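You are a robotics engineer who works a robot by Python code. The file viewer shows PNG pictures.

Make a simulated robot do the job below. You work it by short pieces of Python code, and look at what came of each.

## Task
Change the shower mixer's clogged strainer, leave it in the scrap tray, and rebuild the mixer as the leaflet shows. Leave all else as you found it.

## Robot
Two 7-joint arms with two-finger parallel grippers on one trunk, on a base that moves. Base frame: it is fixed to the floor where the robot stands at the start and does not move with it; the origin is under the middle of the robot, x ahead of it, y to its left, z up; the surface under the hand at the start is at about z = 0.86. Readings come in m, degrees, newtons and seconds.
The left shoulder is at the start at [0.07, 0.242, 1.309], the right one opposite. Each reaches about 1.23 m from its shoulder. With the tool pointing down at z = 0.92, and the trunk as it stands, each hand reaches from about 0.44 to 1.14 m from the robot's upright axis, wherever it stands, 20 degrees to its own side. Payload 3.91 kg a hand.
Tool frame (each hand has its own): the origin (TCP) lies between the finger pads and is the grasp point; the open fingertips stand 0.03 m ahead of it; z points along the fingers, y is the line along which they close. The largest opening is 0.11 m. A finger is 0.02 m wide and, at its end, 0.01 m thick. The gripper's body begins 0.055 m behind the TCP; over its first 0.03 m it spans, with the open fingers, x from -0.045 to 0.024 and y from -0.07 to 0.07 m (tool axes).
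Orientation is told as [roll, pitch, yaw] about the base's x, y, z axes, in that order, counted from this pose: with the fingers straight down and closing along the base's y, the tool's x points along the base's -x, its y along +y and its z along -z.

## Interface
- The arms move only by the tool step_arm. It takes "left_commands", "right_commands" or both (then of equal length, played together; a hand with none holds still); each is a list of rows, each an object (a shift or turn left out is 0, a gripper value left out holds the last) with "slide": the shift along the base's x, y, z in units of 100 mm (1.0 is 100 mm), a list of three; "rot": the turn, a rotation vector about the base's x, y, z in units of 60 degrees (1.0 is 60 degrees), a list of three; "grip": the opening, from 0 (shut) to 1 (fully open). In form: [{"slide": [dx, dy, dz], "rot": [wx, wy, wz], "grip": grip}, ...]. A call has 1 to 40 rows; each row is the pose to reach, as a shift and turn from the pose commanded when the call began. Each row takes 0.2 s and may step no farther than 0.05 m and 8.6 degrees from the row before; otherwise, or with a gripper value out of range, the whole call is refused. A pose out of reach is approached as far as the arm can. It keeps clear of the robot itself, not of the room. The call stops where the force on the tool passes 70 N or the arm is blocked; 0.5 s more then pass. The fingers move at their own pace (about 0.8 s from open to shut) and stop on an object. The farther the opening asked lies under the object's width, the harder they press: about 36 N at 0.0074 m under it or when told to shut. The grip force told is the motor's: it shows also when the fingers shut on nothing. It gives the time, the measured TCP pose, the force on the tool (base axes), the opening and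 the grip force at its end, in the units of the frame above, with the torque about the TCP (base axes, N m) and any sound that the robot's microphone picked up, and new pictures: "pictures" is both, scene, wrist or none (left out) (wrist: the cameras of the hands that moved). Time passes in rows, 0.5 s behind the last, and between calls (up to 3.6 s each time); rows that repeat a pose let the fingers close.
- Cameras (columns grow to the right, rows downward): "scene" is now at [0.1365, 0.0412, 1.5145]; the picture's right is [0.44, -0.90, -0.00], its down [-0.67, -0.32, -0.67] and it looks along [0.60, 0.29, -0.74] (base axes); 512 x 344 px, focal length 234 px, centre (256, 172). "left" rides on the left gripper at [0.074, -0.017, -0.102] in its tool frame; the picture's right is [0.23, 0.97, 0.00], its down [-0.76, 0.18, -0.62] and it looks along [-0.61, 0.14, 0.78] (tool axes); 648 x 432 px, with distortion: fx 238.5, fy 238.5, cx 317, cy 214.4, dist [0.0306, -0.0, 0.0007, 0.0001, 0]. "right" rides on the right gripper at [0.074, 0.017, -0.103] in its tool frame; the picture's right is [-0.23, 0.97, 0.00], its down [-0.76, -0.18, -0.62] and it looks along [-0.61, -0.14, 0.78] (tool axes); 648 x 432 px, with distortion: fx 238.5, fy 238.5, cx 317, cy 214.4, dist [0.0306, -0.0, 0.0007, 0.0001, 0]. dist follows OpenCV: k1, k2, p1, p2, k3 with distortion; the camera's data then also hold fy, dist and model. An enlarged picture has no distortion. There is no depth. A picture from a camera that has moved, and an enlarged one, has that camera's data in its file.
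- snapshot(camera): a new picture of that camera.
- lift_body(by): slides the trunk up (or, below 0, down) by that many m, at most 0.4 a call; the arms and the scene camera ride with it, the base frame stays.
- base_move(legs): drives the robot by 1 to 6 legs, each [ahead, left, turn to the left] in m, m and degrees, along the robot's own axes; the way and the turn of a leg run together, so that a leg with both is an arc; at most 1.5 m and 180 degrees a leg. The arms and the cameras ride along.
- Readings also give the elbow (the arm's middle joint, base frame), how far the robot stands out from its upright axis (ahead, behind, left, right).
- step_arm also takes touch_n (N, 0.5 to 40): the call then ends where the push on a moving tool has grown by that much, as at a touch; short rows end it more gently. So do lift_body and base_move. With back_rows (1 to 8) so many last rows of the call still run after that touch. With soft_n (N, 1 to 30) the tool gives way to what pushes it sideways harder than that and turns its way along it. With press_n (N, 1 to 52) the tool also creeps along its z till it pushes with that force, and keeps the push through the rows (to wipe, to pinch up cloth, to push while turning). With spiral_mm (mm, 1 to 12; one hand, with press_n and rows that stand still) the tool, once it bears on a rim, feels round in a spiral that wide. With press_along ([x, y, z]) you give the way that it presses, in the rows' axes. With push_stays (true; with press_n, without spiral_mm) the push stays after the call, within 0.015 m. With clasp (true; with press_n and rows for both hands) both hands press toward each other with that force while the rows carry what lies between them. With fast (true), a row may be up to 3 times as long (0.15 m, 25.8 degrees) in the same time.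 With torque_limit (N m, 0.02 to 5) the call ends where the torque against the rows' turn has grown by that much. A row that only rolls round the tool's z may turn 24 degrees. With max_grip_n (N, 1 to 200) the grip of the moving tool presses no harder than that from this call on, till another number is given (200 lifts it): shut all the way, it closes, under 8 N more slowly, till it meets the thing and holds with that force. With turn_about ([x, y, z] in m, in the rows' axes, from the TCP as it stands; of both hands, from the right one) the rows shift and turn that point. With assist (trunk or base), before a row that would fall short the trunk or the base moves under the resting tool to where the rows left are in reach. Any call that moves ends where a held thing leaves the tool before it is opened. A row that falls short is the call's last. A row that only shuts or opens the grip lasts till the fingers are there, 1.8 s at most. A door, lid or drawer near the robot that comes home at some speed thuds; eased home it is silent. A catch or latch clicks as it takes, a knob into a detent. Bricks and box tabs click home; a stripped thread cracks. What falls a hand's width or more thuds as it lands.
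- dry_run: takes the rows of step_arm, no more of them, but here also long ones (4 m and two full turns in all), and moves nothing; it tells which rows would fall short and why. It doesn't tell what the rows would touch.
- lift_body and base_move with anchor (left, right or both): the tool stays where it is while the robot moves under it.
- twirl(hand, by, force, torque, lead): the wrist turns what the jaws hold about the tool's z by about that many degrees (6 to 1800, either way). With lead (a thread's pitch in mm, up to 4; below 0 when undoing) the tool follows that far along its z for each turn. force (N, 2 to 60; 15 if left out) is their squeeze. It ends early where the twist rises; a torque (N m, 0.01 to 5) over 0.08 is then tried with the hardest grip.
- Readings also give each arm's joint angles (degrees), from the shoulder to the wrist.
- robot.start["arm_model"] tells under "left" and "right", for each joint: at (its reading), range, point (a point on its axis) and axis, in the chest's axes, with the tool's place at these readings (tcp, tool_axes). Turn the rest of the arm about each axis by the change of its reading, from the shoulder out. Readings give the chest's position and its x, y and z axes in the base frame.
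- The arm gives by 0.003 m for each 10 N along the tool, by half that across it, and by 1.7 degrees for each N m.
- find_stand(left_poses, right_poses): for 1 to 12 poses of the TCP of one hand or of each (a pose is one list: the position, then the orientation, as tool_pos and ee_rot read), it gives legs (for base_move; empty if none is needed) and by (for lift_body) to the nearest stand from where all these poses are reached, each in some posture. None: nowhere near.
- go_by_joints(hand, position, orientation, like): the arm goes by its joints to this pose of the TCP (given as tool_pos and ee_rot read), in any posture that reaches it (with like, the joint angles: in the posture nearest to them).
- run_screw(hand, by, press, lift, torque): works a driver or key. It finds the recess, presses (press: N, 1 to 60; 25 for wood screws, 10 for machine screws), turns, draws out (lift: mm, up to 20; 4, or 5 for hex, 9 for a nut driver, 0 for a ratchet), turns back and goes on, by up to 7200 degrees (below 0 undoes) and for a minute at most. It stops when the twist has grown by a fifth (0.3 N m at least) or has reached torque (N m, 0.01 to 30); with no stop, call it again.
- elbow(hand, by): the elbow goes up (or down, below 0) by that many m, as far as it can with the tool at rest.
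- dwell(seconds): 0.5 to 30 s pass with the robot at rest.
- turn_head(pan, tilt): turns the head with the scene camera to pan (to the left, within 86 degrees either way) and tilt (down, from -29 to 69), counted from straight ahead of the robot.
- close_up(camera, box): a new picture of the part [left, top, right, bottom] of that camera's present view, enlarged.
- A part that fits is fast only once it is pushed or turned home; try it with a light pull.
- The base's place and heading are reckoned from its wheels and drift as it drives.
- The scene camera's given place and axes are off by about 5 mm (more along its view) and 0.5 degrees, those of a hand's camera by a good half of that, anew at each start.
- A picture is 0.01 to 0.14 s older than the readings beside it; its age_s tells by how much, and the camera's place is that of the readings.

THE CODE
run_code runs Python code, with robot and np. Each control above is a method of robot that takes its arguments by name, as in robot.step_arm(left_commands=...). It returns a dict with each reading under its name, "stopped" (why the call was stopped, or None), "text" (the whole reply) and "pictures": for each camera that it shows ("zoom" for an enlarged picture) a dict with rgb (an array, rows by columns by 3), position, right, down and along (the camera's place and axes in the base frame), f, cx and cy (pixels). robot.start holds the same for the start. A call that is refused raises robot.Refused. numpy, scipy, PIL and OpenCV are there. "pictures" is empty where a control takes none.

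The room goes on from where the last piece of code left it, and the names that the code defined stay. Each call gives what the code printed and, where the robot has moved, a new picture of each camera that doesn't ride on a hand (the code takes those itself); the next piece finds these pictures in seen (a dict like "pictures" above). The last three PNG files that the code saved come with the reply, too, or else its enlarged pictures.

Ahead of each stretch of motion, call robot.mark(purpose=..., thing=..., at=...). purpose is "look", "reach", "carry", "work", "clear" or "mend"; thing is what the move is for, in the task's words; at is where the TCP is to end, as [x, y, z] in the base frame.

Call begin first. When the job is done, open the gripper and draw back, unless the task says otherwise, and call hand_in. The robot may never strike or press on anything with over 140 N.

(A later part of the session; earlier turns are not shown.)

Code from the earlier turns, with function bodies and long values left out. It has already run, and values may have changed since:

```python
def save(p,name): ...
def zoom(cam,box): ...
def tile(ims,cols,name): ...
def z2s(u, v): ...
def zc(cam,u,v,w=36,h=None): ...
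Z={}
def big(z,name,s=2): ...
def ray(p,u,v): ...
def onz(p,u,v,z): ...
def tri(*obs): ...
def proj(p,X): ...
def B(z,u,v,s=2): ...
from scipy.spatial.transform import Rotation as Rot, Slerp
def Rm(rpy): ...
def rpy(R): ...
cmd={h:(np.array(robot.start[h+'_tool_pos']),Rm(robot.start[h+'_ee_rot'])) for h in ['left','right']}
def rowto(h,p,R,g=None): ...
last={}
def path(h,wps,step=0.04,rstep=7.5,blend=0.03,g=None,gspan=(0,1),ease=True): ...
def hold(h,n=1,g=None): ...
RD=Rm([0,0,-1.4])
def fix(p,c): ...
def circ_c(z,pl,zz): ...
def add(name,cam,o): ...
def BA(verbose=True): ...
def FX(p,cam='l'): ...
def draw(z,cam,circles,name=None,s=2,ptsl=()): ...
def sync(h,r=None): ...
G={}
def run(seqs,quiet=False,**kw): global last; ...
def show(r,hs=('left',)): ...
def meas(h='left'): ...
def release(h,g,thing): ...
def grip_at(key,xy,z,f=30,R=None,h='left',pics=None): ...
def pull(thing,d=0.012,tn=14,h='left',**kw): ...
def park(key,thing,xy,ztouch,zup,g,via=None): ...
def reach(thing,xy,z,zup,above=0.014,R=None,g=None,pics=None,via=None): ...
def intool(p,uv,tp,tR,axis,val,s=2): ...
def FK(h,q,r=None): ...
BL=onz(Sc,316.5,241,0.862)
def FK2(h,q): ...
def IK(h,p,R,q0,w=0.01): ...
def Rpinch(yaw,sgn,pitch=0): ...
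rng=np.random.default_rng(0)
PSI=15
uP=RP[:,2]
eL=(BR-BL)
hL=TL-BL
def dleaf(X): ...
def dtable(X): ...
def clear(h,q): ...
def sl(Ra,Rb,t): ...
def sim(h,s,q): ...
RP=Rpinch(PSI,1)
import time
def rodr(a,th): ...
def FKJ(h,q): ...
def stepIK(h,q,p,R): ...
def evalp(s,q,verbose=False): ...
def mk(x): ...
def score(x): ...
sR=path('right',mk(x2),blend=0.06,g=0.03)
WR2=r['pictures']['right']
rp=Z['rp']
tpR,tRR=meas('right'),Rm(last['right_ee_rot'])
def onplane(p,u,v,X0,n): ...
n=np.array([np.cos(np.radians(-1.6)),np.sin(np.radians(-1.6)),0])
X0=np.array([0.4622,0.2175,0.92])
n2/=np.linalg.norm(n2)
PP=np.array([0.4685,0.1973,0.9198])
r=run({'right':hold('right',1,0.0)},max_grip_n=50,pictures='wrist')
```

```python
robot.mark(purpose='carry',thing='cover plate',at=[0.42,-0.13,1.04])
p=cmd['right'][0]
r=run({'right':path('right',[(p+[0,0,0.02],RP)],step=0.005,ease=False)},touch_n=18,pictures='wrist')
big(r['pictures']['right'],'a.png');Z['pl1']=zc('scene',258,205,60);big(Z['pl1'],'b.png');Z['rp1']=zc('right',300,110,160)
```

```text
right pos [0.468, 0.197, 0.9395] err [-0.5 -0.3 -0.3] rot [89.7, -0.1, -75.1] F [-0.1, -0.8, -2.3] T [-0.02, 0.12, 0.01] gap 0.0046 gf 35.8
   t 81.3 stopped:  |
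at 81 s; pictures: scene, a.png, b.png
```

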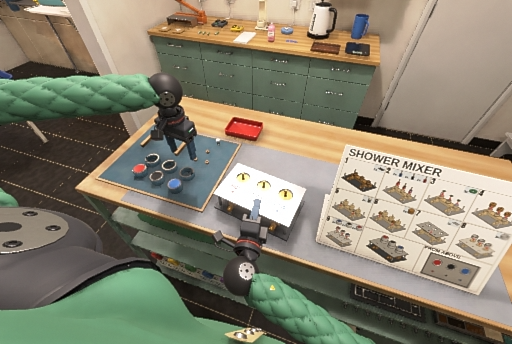

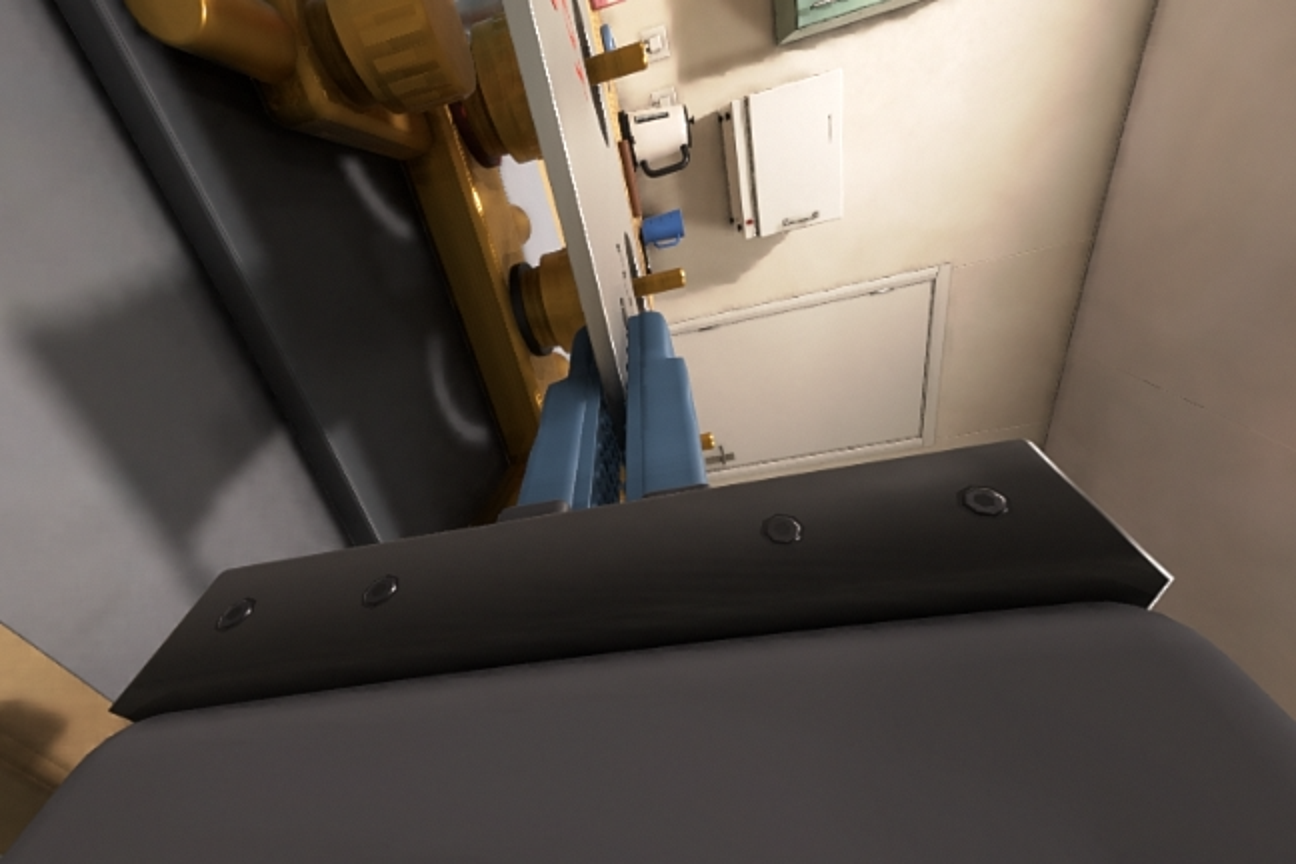

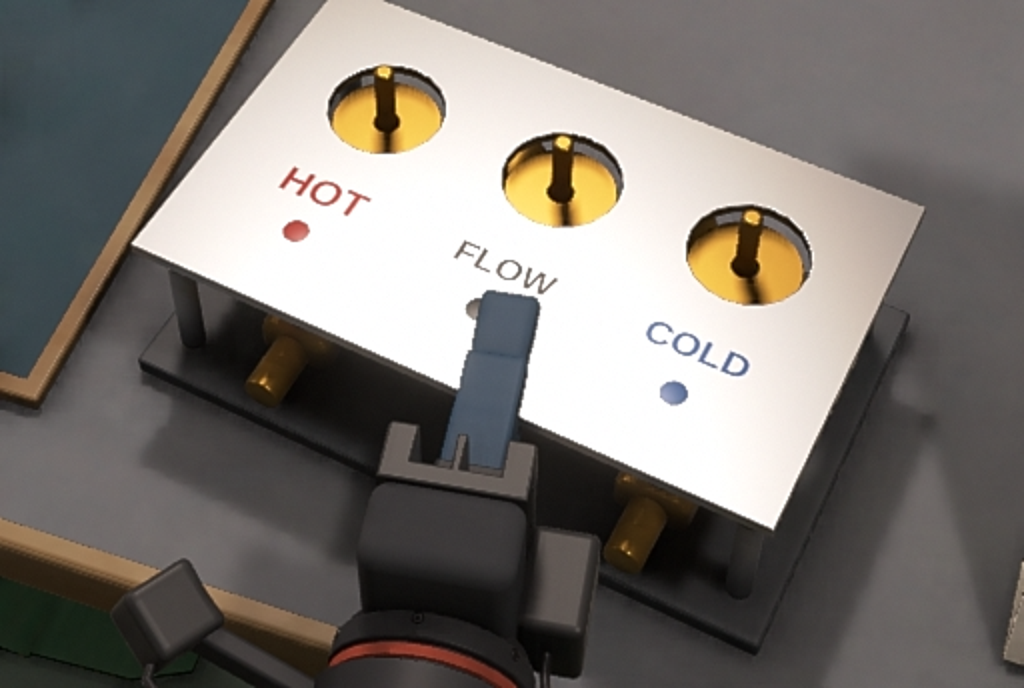

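```python
PC=np.array([[0.4655,0.3419,0.92],[0.4588,0.093,0.92],[0.606,0.089,0.92],[0.615,0.338,0.92]])
PCt=(PC-PP)@RP
def plateclear(s):
    out=[]
    for p,R,g in s:
        c=p+PCt@R.T;E=np.vstack([c[i]+np.linspace(0,1,8)[:,None]*(c[(i+1)%4]-c[i]) for i in range(4)])
        out.append(min(dleaf(e) for e in E))
    return np.round(out,3),c
for HP,psi in [([0.375,-0.15,1.0],65),([0.385,-0.14,1.0],80)]:
    p=cmd['right'][0]
    wH=[([p[0],p[1],1.01],RP),([0.40,0.08,1.01],Rpinch(PSI+0.4*(psi-PSI),1)),(HP,Rpinch(psi,1))]
    sH=path('right',wH,blend=0.025,step=0.03,rstep=6)
    evalp(sH,np.array(last['right_joint angles']),True);print(*plateclear(sH))
    print(robot.dry_run(right_commands=[rowto('right',*v) for v in sH])['text'])
```

```text
0 [0.468 0.197 0.955] [ 19.  13. -80. 123. -61. -74. 157.] [ 0.255 -0.327  0.801] [ 0.222  0.146  0.178 14.841]
1 [0.468 0.197 0.984] [ 20.  12. -79. 125. -59. -76. 154.] [ 0.263 -0.318  0.802] [ 0.224  0.154  0.19  18.1  ]
2 [0.462 0.187 1.008] [ 20.  13. -79. 129. -57. -76. 151.] [ 0.268 -0.325  0.805] [ 0.23   0.161  0.191 15.352]
3 [0.448 0.163 1.01 ] [ 20.  17. -79. 133. -55. -73. 152.] [ 0.268 -0.366  0.814] [ 0.239  0.172  0.175 11.297]
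4 [0.434 0.138 1.01 ] [ 21.  22. -80. 136. -53. -70. 153.] [ 0.265 -0.408  0.825] [0.249 0.183 0.16  7.753]
5 [0.419 0.113 1.01 ] [ 21.  27. -81. 139. -51. -66. 154.] [ 0.261 -0.451  0.841] [0.259 0.196 0.148 4.524]
6 [0.406 0.088 1.01 ] [ 21.  32. -82. 142. -50. -62. 156.] [ 0.257 -0.495  0.862] [0.27  0.209 0.139 1.647]
7 [0.398 0.061 1.009] [ 22.  38. -82. 145. -50. -57. 159.] [ 0.251 -0.541  0.889] [ 0.281  0.222  0.129 -0.627]
8 [0.395 0.033 1.008] [ 23.  43. -82. 146. -50. -51. 162.] [ 0.243 -0.586  0.922] [ 0.287  0.23   0.119 -2.223]
9 [0.392 0.004 1.007] [ 23.  49. -82. 147. -51. -45. 167.] [ 0.231 -0.627  0.959] [ 0.285  0.228  0.115 -3.337]
10 [ 0.389 -0.024  1.005] [ 23.  55. -81. 148. -53. -38. 173.] [ 0.214 -0.665  0.998] [ 0.282  0.227  0.117 -3.963]
11 [ 0.386 -0.052  1.004] [ 22.  61. -79. 148. -58. -31. 180.] [ 0.193 -0.696  1.037] [ 0.278  0.224  0.122 -8.201]
12 [ 0.383 -0.081  1.003] [ 20.  66. -75. 148. -67. -24. 191.] [ 0.168 -0.722  1.074] [  0.274   0.221   0.127 -19.325]
13 [ 0.379 -0.109  1.002] [ 16.  71. -70. 147. -83. -19. 210.] [ 0.144 -0.741  1.11 ] [  0.27    0.218   0.131 -37.558]
14 [ 0.376 -0.137  1.001] [  15.   76.  -68.  146. -107.  -17.  236.] [ 0.131 -0.757  1.151] [  0.265   0.215   0.136 -64.021]
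15 [ 0.375 -0.15   1.   ] [  18.   78.  -71.  145. -117.  -18.  247.] [ 0.131 -0.763  1.172] [  0.263   0.213   0.139 -74.928]
[0.077 0.075 0.066 0.053 0.041 0.032 0.028 0.028 0.029 0.03  0.032 0.034 0.037 0.041 0.045 0.047] [[ 0.2623 -0.0594  1.0002]
 [ 0.4487 -0.2245  1.0002]
 [ 0.5463 -0.1143  1.0002]
 [ 0.3614  0.0527  1.0002]]
right hand would fall short: row 9, 10, 11, 12, 13, 14, 15, 16 (row 9: joint 4 at its end (1 is at the shoulder); short by 0.027 m and 3.0 degrees; the last pose is in reach with the trunk moved by 0.05 m; with assist the robot looks for a place from which the rows are in reach)
0 [0.468 0.197 0.955] [ 19.  13. -80. 123. -61. -74. 157.] [ 0.255 -0.327  0.801] [ 0.222  0.146  0.178 14.81 ]
1 [0.468 0.197 0.983] [ 19.  12. -79. 125. -59. -76. 154.] [ 0.263 -0.318  0.802] [ 0.224  0.154  0.189 18.012]
2 [0.464 0.189 1.006] [ 20.  13. -79. 128. -57. -76. 151.] [ 0.268 -0.322  0.805] [ 0.229  0.16   0.193 15.744]
3 [0.451 0.167 1.01 ] [ 21.  17. -79. 132. -54. -72. 152.] [ 0.272 -0.364  0.815] [ 0.235  0.168  0.179 11.669]
4 [0.437 0.143 1.01 ] [ 22.  22. -80. 136. -51. -68. 153.] [ 0.272 -0.41   0.829] [0.243 0.178 0.164 7.986]
5 [0.423 0.119 1.01 ] [ 22.  27. -81. 139. -49. -63. 154.] [ 0.271 -0.457  0.848] [0.251 0.189 0.153 4.712]
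6 [0.409 0.094 1.01 ] [ 23.  33. -82. 142. -48. -58. 157.] [ 0.269 -0.503  0.872] [0.26  0.201 0.144 1.877]
7 [0.4   0.068 1.009] [ 24.  39. -83. 144. -46. -51. 159.] [ 0.265 -0.551  0.903] [ 0.271  0.213  0.134 -0.287]
8 [0.397 0.04  1.008] [ 26.  45. -82. 146. -46. -44. 163.] [ 0.258 -0.597  0.94 ] [ 0.272  0.217  0.124 -1.564]
9 [0.395 0.012 1.007] [ 26.  51. -82. 146. -47. -36. 168.] [ 0.245 -0.638  0.978] [ 0.265  0.212  0.117 -2.206]
10 [ 0.393 -0.016  1.006] [ 26.  57. -79. 146. -50. -27. 174.] [ 0.225 -0.673  1.014] [ 0.257  0.206  0.116 -2.477]
11 [ 0.392 -0.044  1.004] [ 23.  62. -74. 146. -57. -17. 184.] [ 0.195 -0.7    1.044] [  0.249   0.199   0.12  -11.774]
12 [ 0.39  -0.072  1.003] [  8.  64. -56. 145. -74.  -3. 201.] [ 0.135 -0.714  1.048] [  0.24    0.192   0.125 -29.293]
13 [ 0.388 -0.1    1.002] [-19.  50. -21. 143. -74.  24. 201.] [-0.011 -0.645  0.955] [  0.236   0.192   0.129 -29.056]
14 [ 0.386 -0.127  1.001] [-22.  51. -15. 142. -63.  32. 193.] [-0.018 -0.657  0.971] [  0.221   0.178   0.134 -20.799]
15 [ 0.385 -0.14   1.   ] [-23.  52. -13. 141. -60.  36. 190.] [-0.022 -0.66   0.975] [  0.216   0.174   0.136 -18.485]
[0.077 0.075 0.067 0.059 0.05  0.042 0.037 0.032 0.025 0.024 0.026 0.029 0.033 0.038 0.044 0.048] [[ 0.2527 -0.0816  1.0002]
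 [ 0.4754 -0.1929  1.0002]
 [ 0.5413 -0.0612  1.0002]
 [ 0.3194  0.0522  1.0002]]
right hand would fall short: row 9, 10, 11, 12, 13, 14, 15, 16 (row 9: joint 4 at its end (1 is at the shoulder); short by 0.019 m and 3.0 degrees; another posture of the arm reaches the last pose; with assist the robot looks for a place from which the rows are in reach)
at 81 s; pictures: scene
```

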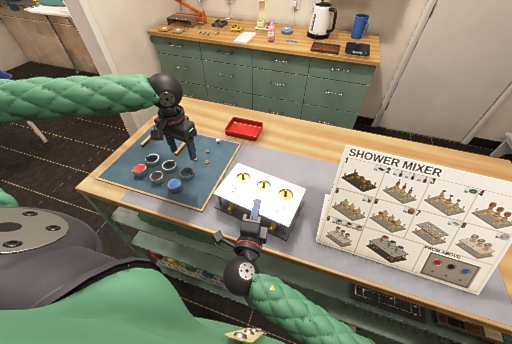

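```python
def dbox(E,lo_,hi_): return np.linalg.norm(np.maximum(0,np.maximum(np.array(lo_)-E,E-np.array(hi_))),axis=1).min()
gg=np.array([[a,b] for a in np.linspace(0,1,6) for b in np.linspace(0,1,5)])
PGt=PCt[0]+gg[:,:1]*(PCt[1]-PCt[0])+gg[:,1:]*(PCt[3]-PCt[0])
def dleafv(E):
    a=np.clip((E-BL)@eL/(eL@eL),0,1)[:,None];b=np.clip((E-BL)@hL/(hL@hL),0,1)[:,None];return np.linalg.norm(E-(BL+a*eL+b*hL),axis=1).min()
p0=cmd['right'][0].copy();qP=np.array(last['right_joint angles'])
def mkH(x): return [([p0[0],p0[1],x[8]],RP),(x[0:3],Rpinch(x[3],1)),(x[4:7],Rpinch(x[7],1))]
def scoreH(x):
    s=path('right',mkH(x),blend=0.02,step=0.03,rstep=6);w,q,el=evalp(s,qP)
    dl=min(dleafv(p+PGt@R.T) for p,R,g in s)
    dm=min(dbox(p+PGt@R.T,[0.45,0.08,0.8],[0.62,0.35,0.92]) for p,R,g in s[2:])
    ds=min(dbox(p+PGt@R.T,[0.54,0.115,0.8],[0.585,0.315,0.961]) for p,R,g in s[2:])
    E=s[-1][0]+PGt@s[-1][1].T
    dh=min(dbox(E,[0.385,0.06,0.99],[0.56,0.37,1.3]),dbox(E,[0.45,0.08,0.8],[0.62,0.35,1.3]))
    xb=min((p+PGt@R.T)[:,0].min() for p,R,g in s)
    zt=min(dtable(p+R@v) for p,R,g in s[1:] for v in [[-.045,-.055,-.055],[0.024,-.055,-.055]])
    sc=min(dl,0.04)+min(dm,0.03)+min(ds,0.025)+min(dh,0.04)+min(xb-0.235,0)+min(zt,0.025)+0.01*min(w[3],4)+0.3*min(q[5]*-1-30,0)*0.003-0.0005*len(s)
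    return sc,np.round([dl,dm,ds,dh,xb,zt,w[3]],3),np.round(q),el,len(s)
x=np.array([0.38,0.10,0.99,30,0.33,-0.02,0.93,55,0.995]);sig=np.array([.015,.02,.01,6,.015,.02,.015,6,.005])
t0=time.time();best=scoreH(x);print(best)
while time.time()-t0<30:
    y=x+sig*rng.normal(size=len(x))*(rng.random(len(x))<0.4);y[8]=max(y[8],0.99)
    b=scoreH(y)
    if b[0]>best[0]: x,best=y,b
print(x,best);xH=x;sH=path('right',mkH(xH),blend=0.02,step=0.03,rstep=6);evalp(sH,qP,True);print(*plateclear(sH))
print(robot.dry_run(right_commands=[rowto('right',*v) for v in sH])['text'])
```

```text
(np.float64(-0.03937506813348878), array([  0.029,   0.018,   0.031,   0.016,   0.235,   0.07 , -14.573]), array([ 20.,  57., -89., 142., -74., -33., 187.]), array([ 0.1884, -0.6709,  0.9957]), 12)
[ 0.3867  0.1392  0.9916 28.0778  0.3352  0.14    0.9678 37.5265  1.0018] (np.float64(0.156), array([0.06 , 0.048, 0.029, 0.   , 0.277, 0.071, 5.754]), array([ 18.,  27., -90., 138., -59., -61., 157.]), array([ 0.23  , -0.4554,  0.8317]), 8)
0 [0.468 0.197 0.956] [ 19.  13. -80. 123. -61. -74. 157.] [ 0.255 -0.327  0.801] [ 0.222  0.147  0.178 14.931]
1 [0.468 0.197 0.986] [ 20.  12. -79. 125. -59. -76. 154.] [ 0.263 -0.317  0.802] [ 0.224  0.154  0.191 18.354]
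2 [0.45  0.184 0.999] [ 20.  14. -80. 129. -57. -75. 152.] [ 0.262 -0.336  0.805] [ 0.238  0.169  0.192 14.741]
3 [0.426 0.167 0.996] [ 19.  17. -82. 133. -57. -73. 153.] [ 0.254 -0.368  0.809] [ 0.254  0.186  0.185 11.471]
4 [0.401 0.15  0.993] [ 19.  21. -84. 136. -57. -70. 154.] [ 0.246 -0.401  0.816] [0.27  0.203 0.18  8.467]
5 [0.375 0.14  0.986] [ 18.  24. -86. 138. -58. -67. 155.] [ 0.239 -0.429  0.823] [0.285 0.22  0.185 6.485]
6 [0.347 0.14  0.973] [ 18.  26. -89. 138. -59. -63. 157.] [ 0.232 -0.448  0.829] [0.296 0.233 0.199 5.906]
7 [0.335 0.14  0.968] [ 18.  27. -90. 138. -59. -61. 157.] [ 0.23  -0.455  0.832] [0.3   0.238 0.206 5.754]
[0.077 0.074 0.067 0.062 0.06  0.069 0.088 0.097] [[0.277  0.2724 0.968 ]
 [0.3662 0.0399 0.968 ]
 [0.5037 0.0926 0.968 ]
 [0.4166 0.3261 0.968 ]]
every row is in reach
at 81 s; pictures: scene
```

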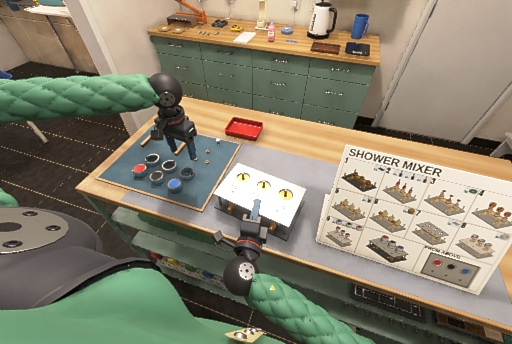

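```python
def dbox(E,lo_,hi_):
    d=np.maximum(np.array(lo_)-E,E-np.array(hi_))
    return (np.linalg.norm(np.maximum(d,0),axis=1)+np.minimum(d.max(1),0)).min()
res_=[]
for xi in [[0.38,0.12,0.985,30,0.30,0.05,0.90,45,0.995],[0.38,0.10,0.98,35,0.32,-0.02,0.90,55,0.995]]:
    x=np.array(xi);t0=time.time();best=scoreH(x)
    while time.time()-t0<25:
        y=x+sig*rng.normal(size=len(x))*(rng.random(len(x))<0.4)*rng.choice([0.3,1]);y[8]=max(y[8],0.99)
        b=scoreH(y)
        if b[0]>best[0]: x,best=y,b
    print(x,best);res_.append((best[0],x))
    sH=path('right',mkH(x),blend=0.02,step=0.03,rstep=6);evalp(sH,qP,True);print(*plateclear(sH))
    print(robot.dry_run(right_commands=[rowto('right',*v) for v in sH])['text'])
```

```text
[ 0.3687  0.183   1.0082 35.7929  0.2596  0.0796  0.9312 20.2261  0.9994] (0.194, array([0.076, 0.035, 0.04 , 0.048, 0.243, 0.071, 5.988]), array([  5.,  29., -94., 137., -82., -75., 162.]), array([ 0.1188, -0.472 ,  0.8165]), 12)
0 [0.468 0.197 0.956] [ 19.  13. -80. 123. -61. -74. 157.] [ 0.255 -0.327  0.801] [ 0.222  0.147  0.178 14.924]
1 [0.468 0.197 0.986] [ 20.  12. -79. 125. -59. -76. 154.] [ 0.263 -0.317  0.802] [ 0.224  0.155  0.191 18.341]
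2 [0.449 0.195 1.001] [ 20.  13. -80. 129. -57. -74. 152.] [ 0.266 -0.328  0.805] [ 0.236  0.166  0.202 15.299]
3 [0.421 0.19  1.004] [ 20.  16. -82. 132. -55. -71. 152.] [ 0.265 -0.351  0.809] [ 0.249  0.18   0.211 12.113]
4 [0.392 0.186 1.006] [ 21.  18. -85. 135. -53. -68. 151.] [ 0.265 -0.372  0.814] [0.257 0.191 0.222 9.208]
5 [0.366 0.178 1.004] [ 20.  20. -87. 137. -53. -66. 152.] [ 0.26  -0.394  0.819] [0.266 0.203 0.229 6.928]
6 [0.345 0.161 0.992] [ 17.  22. -88. 138. -59. -67. 153.] [ 0.231 -0.406  0.813] [0.296 0.231 0.22  6.31 ]
7 [0.326 0.143 0.978] [ 14.  23. -90. 138. -64. -69. 154.] [ 0.203 -0.421  0.81 ] [0.324 0.259 0.213 6.019]
8 [0.307 0.124 0.965] [ 11.  25. -91. 138. -70. -70. 156.] [ 0.177 -0.436  0.809] [0.35  0.285 0.21  5.988]
9 [0.288 0.106 0.951] [  9.  27. -92. 138. -75. -72. 158.] [ 0.152 -0.451  0.811] [0.376 0.309 0.211 6.209]
10 [0.268 0.088 0.937] [  6.  28. -94. 137. -80. -74. 161.] [ 0.129 -0.466  0.814] [0.4   0.332 0.217 6.668]
11 [0.26  0.08  0.931] [  5.  29. -94. 137. -82. -75. 162.] [ 0.119 -0.472  0.816] [0.41  0.341 0.221 6.948]
[0.077 0.074 0.08  0.094 0.111 0.122 0.107 0.095 0.091 0.095 0.106 0.111] [[ 0.2434  0.2234  0.9314]
 [ 0.2594 -0.0251  0.9314]
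 [ 0.4064 -0.0157  0.9314]
 [ 0.3926  0.2331  0.9314]]
every row is in reach
[ 0.3031  0.1714  0.9961 29.6323  0.2639  0.1014  0.9217 21.5312  1.0023] (0.194, array([0.075, 0.037, 0.039, 0.044, 0.244, 0.071, 6.527]), array([  8.,  27., -96., 135., -80., -76., 162.]), array([ 0.1409, -0.4536,  0.8106]), 12)
0 [0.468 0.197 0.956] [ 19.  13. -80. 123. -61. -74. 157.] [ 0.255 -0.327  0.801] [ 0.222  0.147  0.178 14.924]
1 [0.468 0.197 0.986] [ 20.  12. -79. 125. -59. -76. 154.] [ 0.263 -0.317  0.802] [ 0.224  0.154  0.191 18.336]
2 [0.447 0.194 1.002] [ 19.  12. -80. 128. -58. -76. 152.] [ 0.26  -0.32   0.801] [ 0.24   0.17   0.201 15.625]
3 [0.418 0.189 1.   ] [ 18.  14. -82. 131. -59. -76. 151.] [ 0.249 -0.332  0.799] [ 0.259  0.19   0.207 13.359]
4 [0.389 0.185 0.999] [ 17.  15. -85. 133. -61. -75. 151.] [ 0.238 -0.344  0.798] [ 0.278  0.209  0.216 11.286]
5 [0.359 0.18  0.998] [ 16.  16. -87. 135. -62. -74. 151.] [ 0.226 -0.356  0.797] [0.295 0.228 0.226 9.409]
6 [0.33  0.176 0.997] [ 15.  17. -90. 136. -63. -73. 151.] [ 0.215 -0.367  0.796] [0.311 0.245 0.239 7.732]
7 [0.303 0.167 0.991] [ 14.  19. -92. 137. -66. -72. 152.] [ 0.202 -0.383  0.797] [0.327 0.26  0.248 6.527]
8 [0.29  0.148 0.971] [ 12.  21. -94. 137. -70. -73. 155.] [ 0.182 -0.404  0.799] [0.348 0.283 0.239 7.003]
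9 [0.279 0.129 0.951] [ 10.  24. -95. 136. -74. -74. 158.] [ 0.164 -0.425  0.803] [0.367 0.303 0.231 7.74 ]
10 [0.269 0.11  0.931] [  8.  26. -95. 135. -78. -75. 161.] [ 0.148 -0.445  0.808] [0.384 0.321 0.227 8.682]
11 [0.264 0.101 0.922] [  8.  27. -96. 135. -80. -76. 162.] [ 0.141 -0.454  0.811] [0.391 0.328 0.226 9.169]
[0.077 0.074 0.075 0.081 0.092 0.105 0.121 0.131 0.118 0.107 0.1   0.099] [[ 0.2445  0.2447  0.9219]
 [ 0.2661 -0.0033  0.9219]
 [ 0.4128  0.0094  0.9219]
 [ 0.3935  0.2578  0.9219]]
right hand would fall short: row 7, 8, 9 (row 7: the arm would meet the robot's body; short by 0.026 m and 2.0 degrees; another posture of the arm reaches the last pose; with assist the robot looks for a place from which the rows are in reach)
at 81 s; pictures: scene
```

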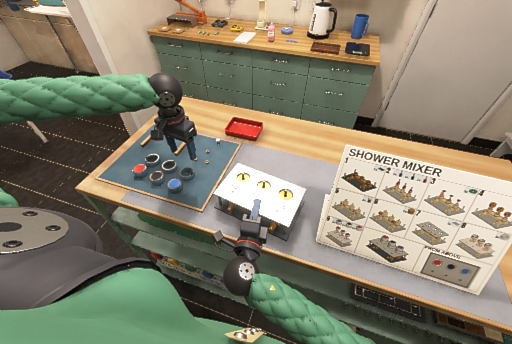

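```python
xH=np.array([0.375,0.155,1.0,31,0.285,0.06,0.93,28,1.0]);print(scoreH(xH))
sH=path('right',mkH(xH),blend=0.02,step=0.03,rstep=6)
dr=robot.dry_run(right_commands=[rowto('right',*v) for v in sH])['text'];print(dr)
print(robot.dry_run(right_commands=[rowto('right',v[0]-[0.015,0,0],v[1]) for v in sH])['text'])
assert dr.startswith('every')
robot.mark(purpose='carry',thing='cover plate',at=[0.285,0.06,0.93])
r=run({'right':sH},pictures='wrist');print(r['right_joint angles'])
Z['o1']=zc('scene',258,200,54);big(Z['o1'],'a.png')
Z['o2']=zc('left',110,100,110);big(Z['o2'],'b.png')
Z['rp2']=zc('right',300,110,160);big(Z['rp2'],'c.png')
```

```text
(np.float64(0.17147225188869547), array([0.066, 0.023, 0.039, 0.024, 0.25 , 0.067, 4.453]), array([  9.,  35., -93., 139., -76., -67., 165.]), array([ 0.1506, -0.5219,  0.8477]), 12)
every row is in reach
every row is in reach
right pos [0.2841, 0.06, 0.9325] err [-0.9  0.   2.5] rot [90.0, -0.2, -61.9] F [1.0, -0.7, -1.0] T [-0.05, 0.13, -0.01] gap 0.0046 gf 36.6
   t 84.1 stopped:  | 
[9.8, 35.5, -93.3, 139.0, -76.6, -67.1, 165.8]
at 84 s; pictures: scene, a.png, b.png, c.png
```

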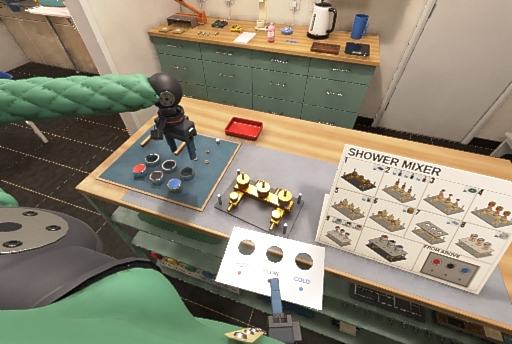

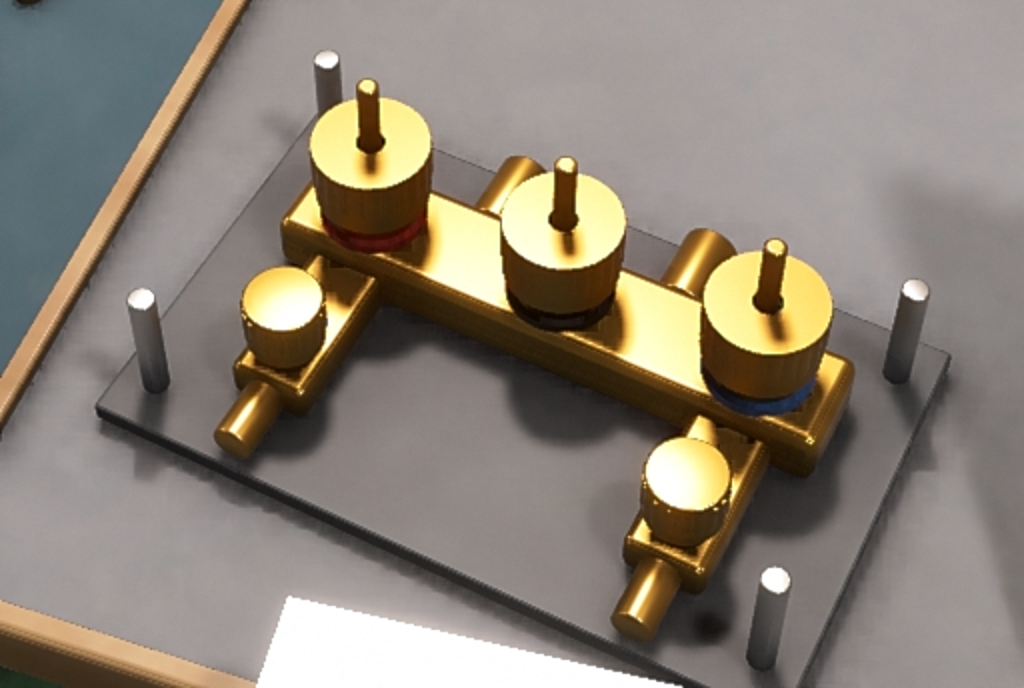

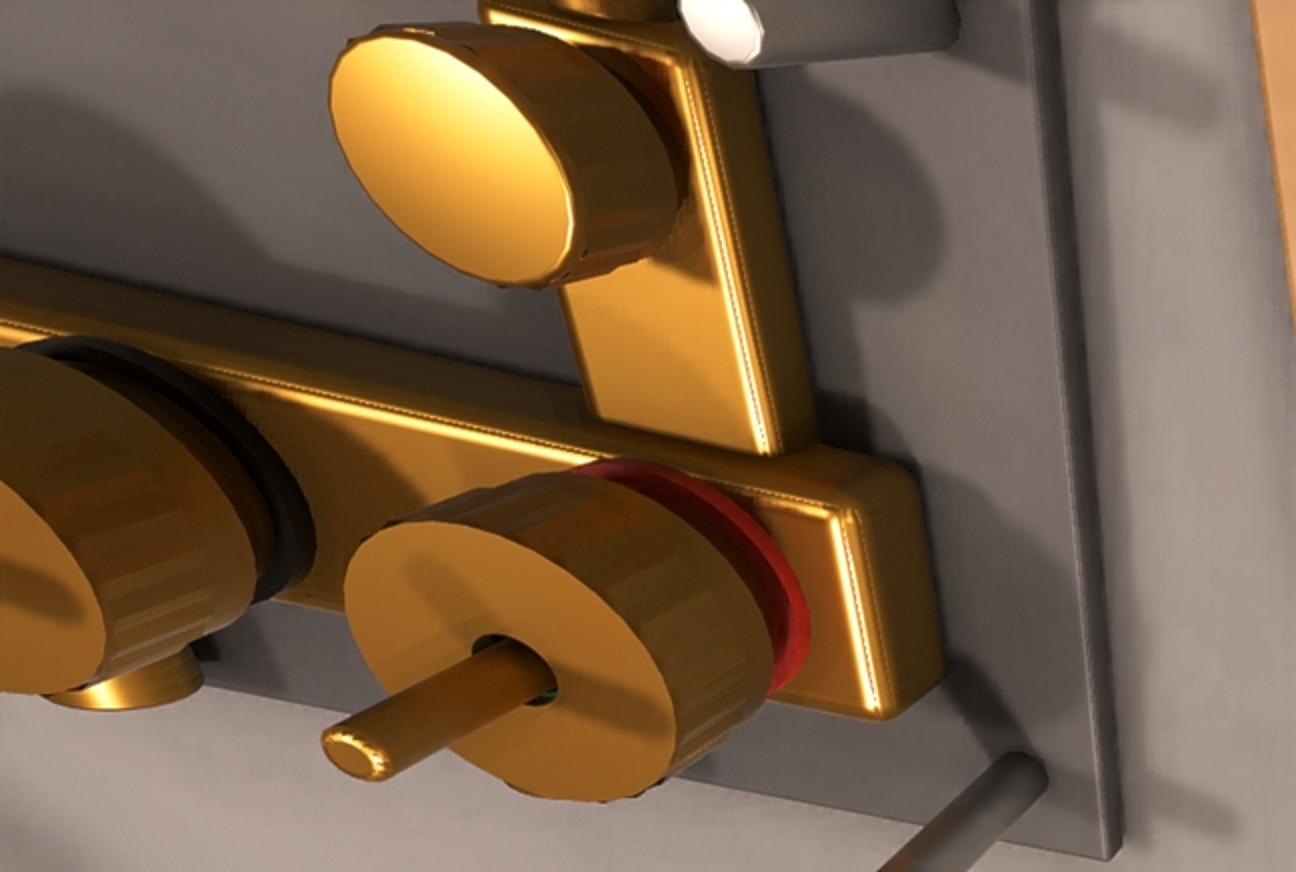

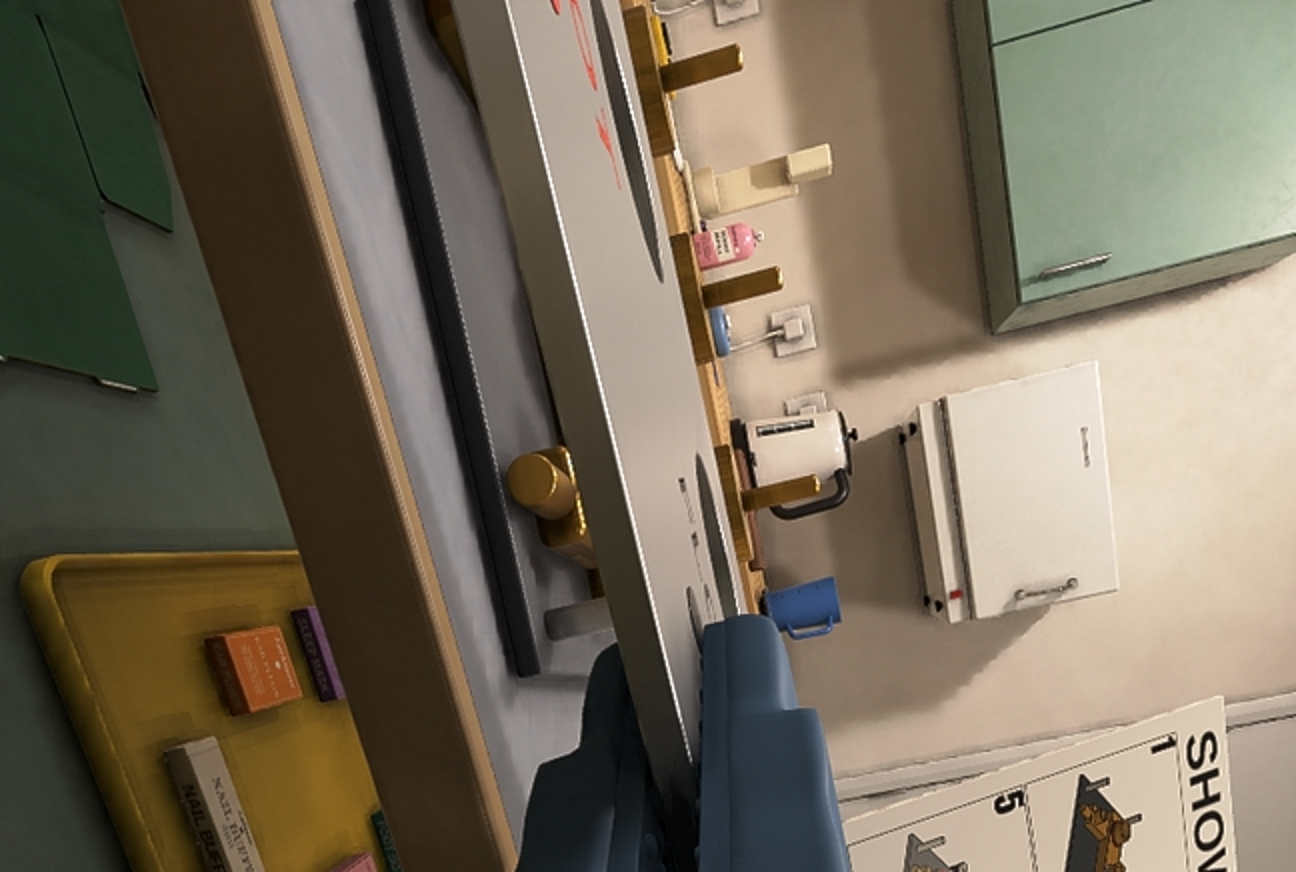

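```python
Z['cc']=zc('scene',277,219,24);Z['ch']=zc('scene',233,202,24)
tile([Z['ch'],Z['cc']],2,'a.png')
o1,o2=FX(Z['o1'],'s'),FX(Z['o2'])
ch,rr=circ_c(o2,[(329,100),(385,36),(490,80),(572,225),(535,288),(420,245),(350,160)],0.912)
print(tri(B(o1,282,298),ch),rr)
print('stem',tri(B(o1,367,87),B(o2,351,755)),'post',tri(B(o1,141,298),B(o2,722,20)))
for zz in [0.91,0.913,0.916]: print(onz(*B(o1,282,298),zz),onz(*B(o1,686,472),zz))
print('spot',onz(*B(o1,712,625),0.866))
```

```text
(array([0.5013, 0.2914, 0.9107]), [0.0005508558237786924, 0.0005508558237789018]) 0.01335895467749795
stem (array([0.5626, 0.2892, 0.957 ]), [0.0005692671924059472, 0.0005692671924059195]) post (array([0.4777, 0.3319, 0.9155]), [0.00033030672413000346, 0.00033030672412983855])
[0.5012 0.2918 0.91  ] [0.4966 0.1427 0.91  ]
[0.4993 0.2905 0.913 ] [0.4948 0.1421 0.913 ]
[0.4974 0.2892 0.916 ] [0.4929 0.1416 0.916 ]
spot [0.4739 0.1213 0.866 ]
at 84 s; pictures: a.png
```

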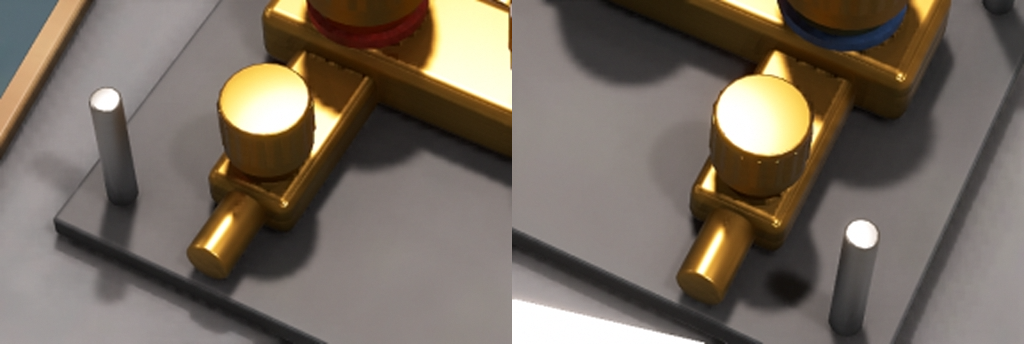

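```python
CAP={'cold':np.array([0.4968,0.1415]),'hot':np.array([0.5013,0.2914])}
zcap=0.924
robot.mark(purpose='reach',thing='cold strainer cap',at=[*CAP['cold'],zcap])
r=run({'left':path('left',[([*CAP['cold'],1.025],RD),([*CAP['cold'],0.958],RD)],blend=0.05,g=0.046)},pictures='wrist')
W3=r['pictures']['left'];big(W3,'a.png')
Z['cap1']=zc('left',310,120,120)
draw(Z['cap1'],'l',[(CAP['cold'],0.0135,0.911),(CAP['cold'],0.0145,0.891)],'b.png')
```

```text
left pos [0.4972, 0.139, 0.9573] err [ 0.4 -2.5 -0.7] rot [0.2, 0.2, -1.5] F [0.0, 0.3, -0.3] T [0.0, 0.01, -0.06] gap 0.0458 gf 0.0
   t 86.8 stopped:  |
at 87 s; pictures: scene, a.png, b.png
```

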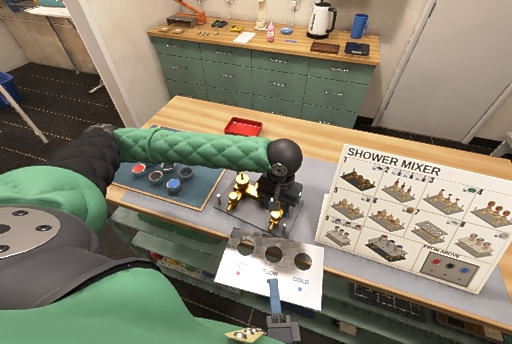

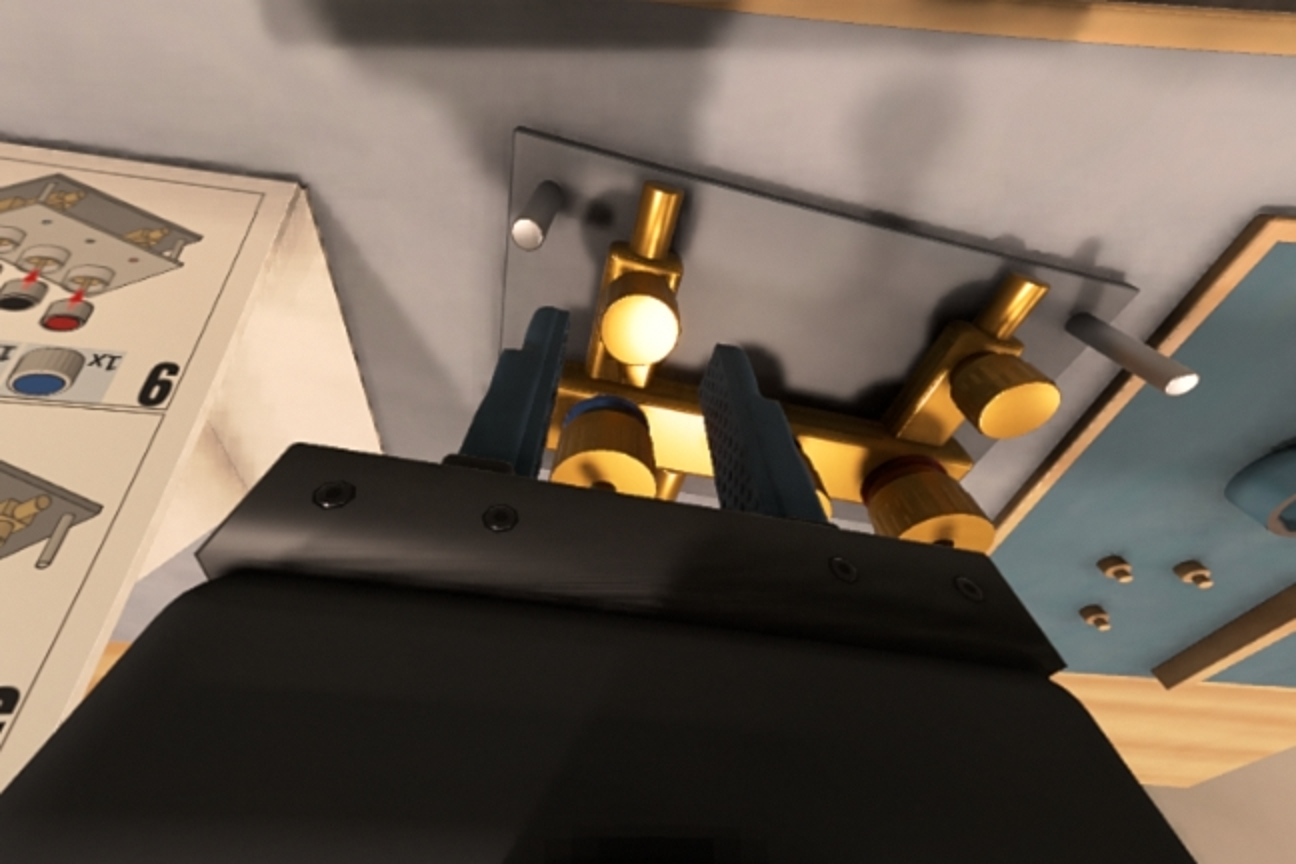

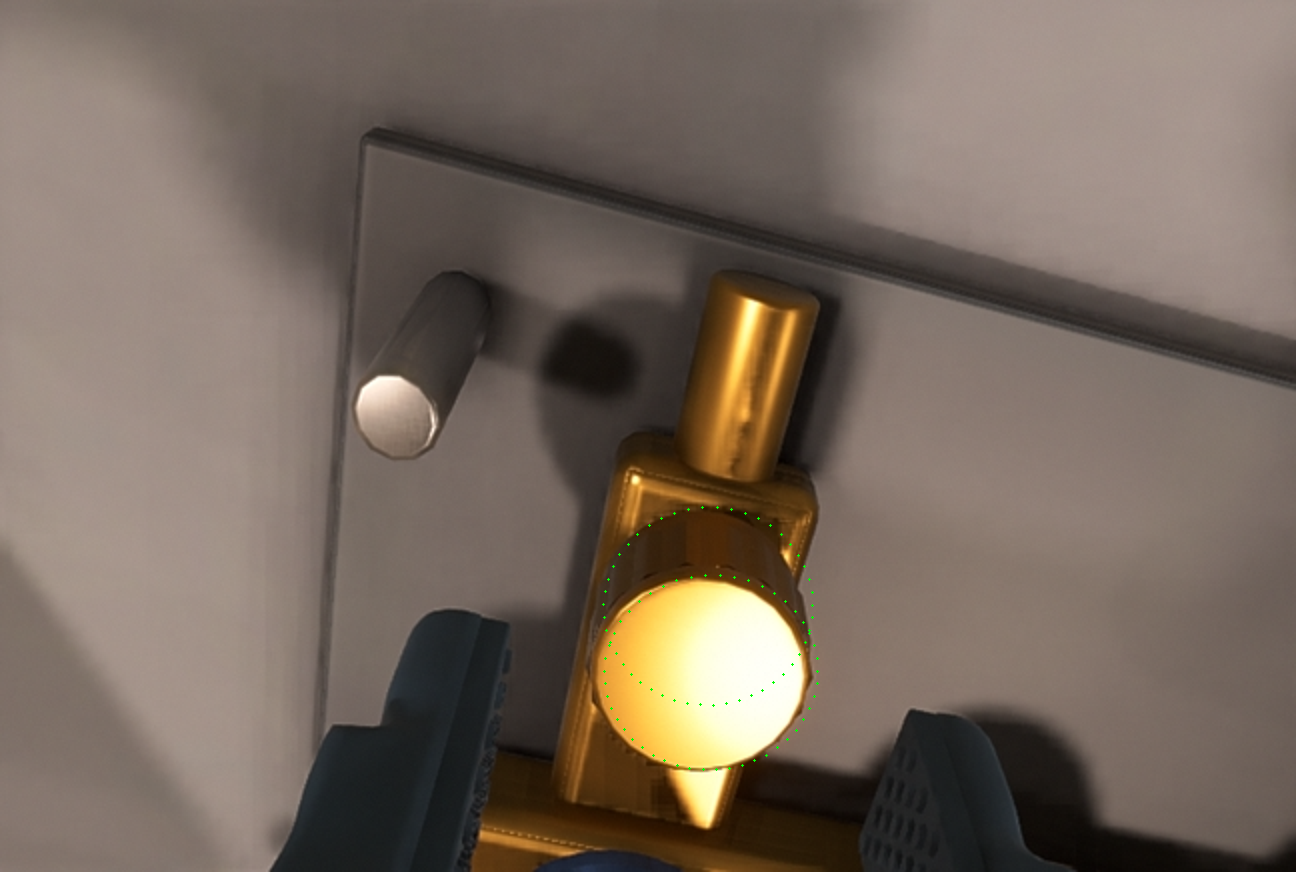

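```python
CAP['cold']=np.array([0.497,0.1406])
r=grip_at('cap_cold',CAP['cold'],zcap,f=30)
assert 0.025<r['left_finger_gap']<0.032
r=pull('cold strainer cap',d=0.012,tn=12,pictures='wrist')
big(r['pictures']['left'],'a.png');big(zc('scene',277,212,30),'b.png')
```

```text
left pos [0.4956, 0.1397, 0.9231] err [-1.4 -0.9 -0.9] rot [0.1, -0.1, -1.4] F [2.7, 2.6, 0.0] T [-0.02, -0.03, 0.01] gap 0.0272 gf 28.1
   t 88.8 stopped:  | 
left pos [0.4956, 0.1397, 0.9235] err [-1.4 -0.9 -0.5] rot [0.1, 0.0, -1.4] F [1.2, 3.9, 0.4] T [0.03, 0.06, 0.01] gap 0.0272 gf 27.6
   t 89.9 stopped: stopped in row 3 (left hand): the force on the tool changed by as much as was asked; the commanded pose now li |
at 90 s; pictures: scene, a.png, b.png
```

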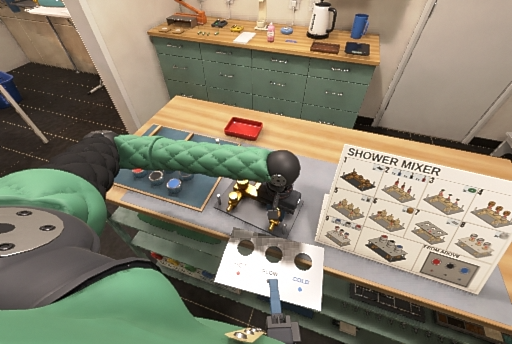

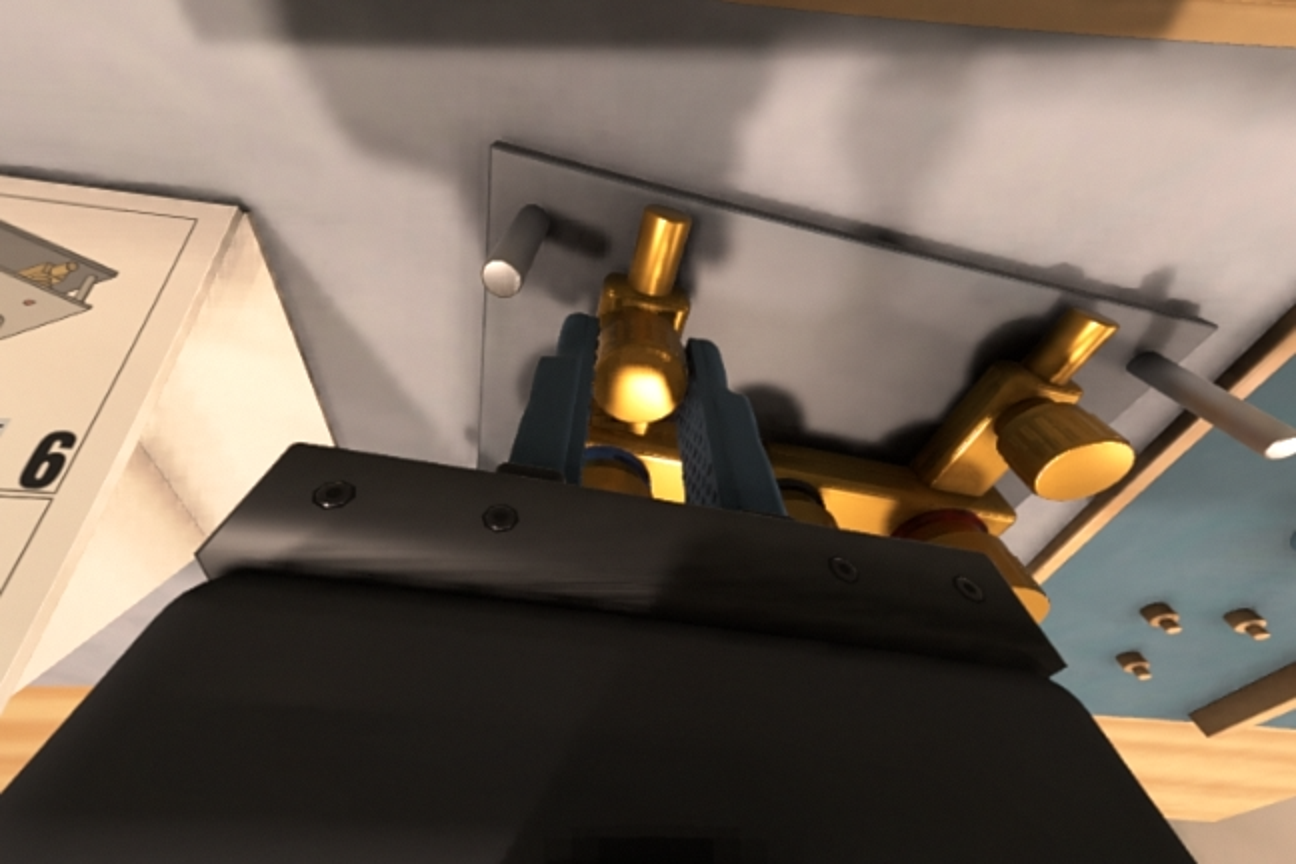

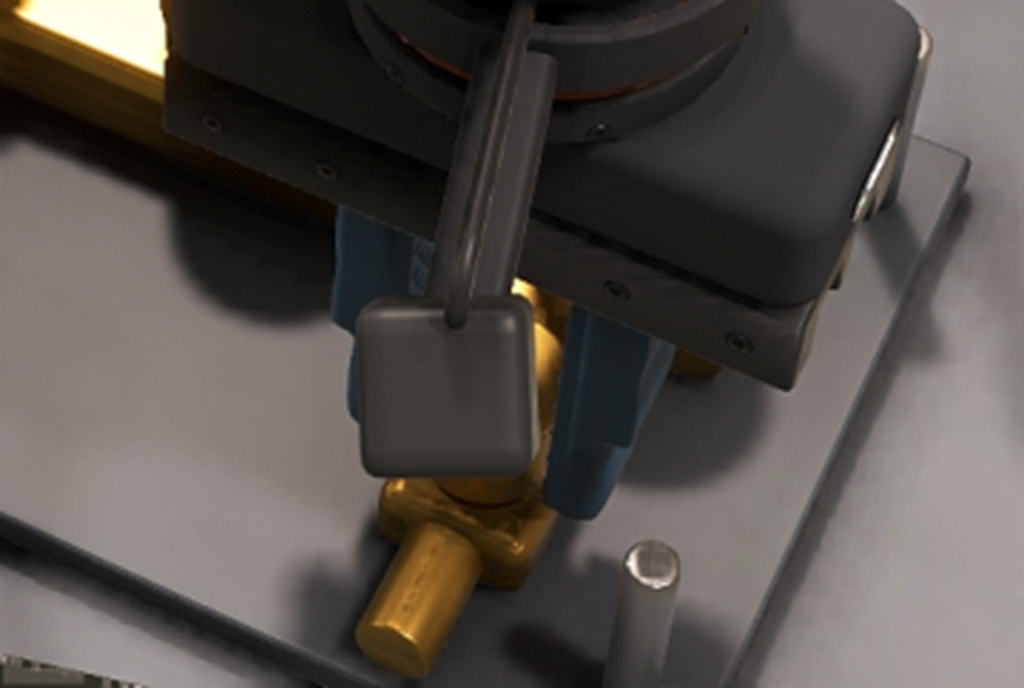

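```python
def Rz(a): return Rot.from_euler('z',a,degrees=True).as_matrix()
print(last['text'])
robot.mark(purpose='work',thing='cold strainer cap',at=[*CAP['cold'],zcap])
p,R=cmd['left']
r=run({'left':[(p,Rz(a)@R,None) for a in np.linspace(10,80,8)]},torque_limit=0.6,pictures='wrist')
print(r['text'])
big(r['pictures']['left'],'a.png');big(zc('scene',265,205,54),'b.png')
```

```text
time_s: 89.9
left_tool_pos: [0.4956, 0.1397, 0.9235]
left_ee_rot: [0.1, 0.0, -1.4]
left_contact_force: [1.2, 3.9, 0.4]
left_ft_torque: [0.03, 0.06, 0.01]
left_finger_gap: 0.0272
left_finger_force: 27.6
left_joint angles: [50.6, 48.5, -73.9, 134.3, 61.4, -97.0, 78.8]
left_elbow: [0.3738, 0.6232, 1.0758]
right_tool_pos: [0.2839, 0.06, 0.9313]
right_ee_rot: [89.8, -0.2, -61.9]
right_contact_force: [0.3, -0.9, -2.8]
right_ft_torque: [-0.06, 0.08, 0.0]
right_finger_gap: 0.0046
right_finger_force: 36.5
right_joint angles: [9.7, 35.2, -93.4, 139.0, -76.6, -67.2, 165.4]
right_elbow: [0.1468, -0.5235, 0.8537]
left joints allow a turn about the tool's z of: [260.0, -100.0]
trunk travel left (down, up): [-0.756, 0.184]
robot x, y, heading: [0.0022, -0.0042, -0.0]
stands out: [0.546, 0.27, 0.713, 0.601]
chest position: [0.0083, 0.0016, 1.3113]
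chest axes: [[1.0, 0.0, -0.0054], [0.0, 1.0, -0.0014], [0.0054, 0.0014, 1.0]]
head pan, tilt: [25.9, 47.3]
stopped in row 3 (left hand): the force on the tool changed by as much as was asked; the commanded pose now lies on the row's line, as far along as the tool got
left pos [0.4946, 0.142, 0.9228] err [-2.4  1.4 -1.2] rot [0.0, 0.0, 78.3] F [-1.2, 9.0, 0.9] T [0.01, -0.05, 0.0] gap 0.0271 gf 27.9
   t 91.9 stopped:  | 
time_s: 91.9
left_tool_pos: [0.4946, 0.142, 0.9228]
left_ee_rot: [0.0, 0.0, 78.3]
left_contact_force: [-1.2, 9.0, 0.9]
left_ft_torque: [0.01, -0.05, 0.0]
left_finger_gap: 0.0271
left_finger_force: 27.9
left_joint angles: [40.2, 45.8, -62.4, 134.3, 58.1, -103.9, 154.4]
left_elbow: [0.3422, 0.6095, 1.017]
right_tool_pos: [0.2842, 0.0602, 0.9312]
right_ee_rot: [89.8, -0.2, -61.9]
right_contact_force: [-0.6, -0.5, -1.4]
right_ft_torque: [-0.06, 0.09, 0.02]
right_finger_gap: 0.0046
right_finger_force: 35.7
right_joint angles: [9.7, 35.3, -93.4, 139.0, -76.5, -67.2, 165.5]
right_elbow: [0.1468, -0.5235, 0.8537]
left joints allow a turn about the tool's z of: [340.0, -20.0]
trunk travel left (down, up): [-0.756, 0.184]
robot x, y, heading: [0.0022, -0.0042, -0.0]
stands out: [0.555, 0.27, 0.702, 0.601]
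chest position: [0.0063, 0.0029, 1.3114]
chest axes: [[1.0, 0.0001, -0.0051], [-0.0001, 1.0, -0.0019], [0.0051, 0.0019, 1.0]]
head pan, tilt: [25.9, 47.3]
at 92 s; pictures: scene, a.png, b.png
```

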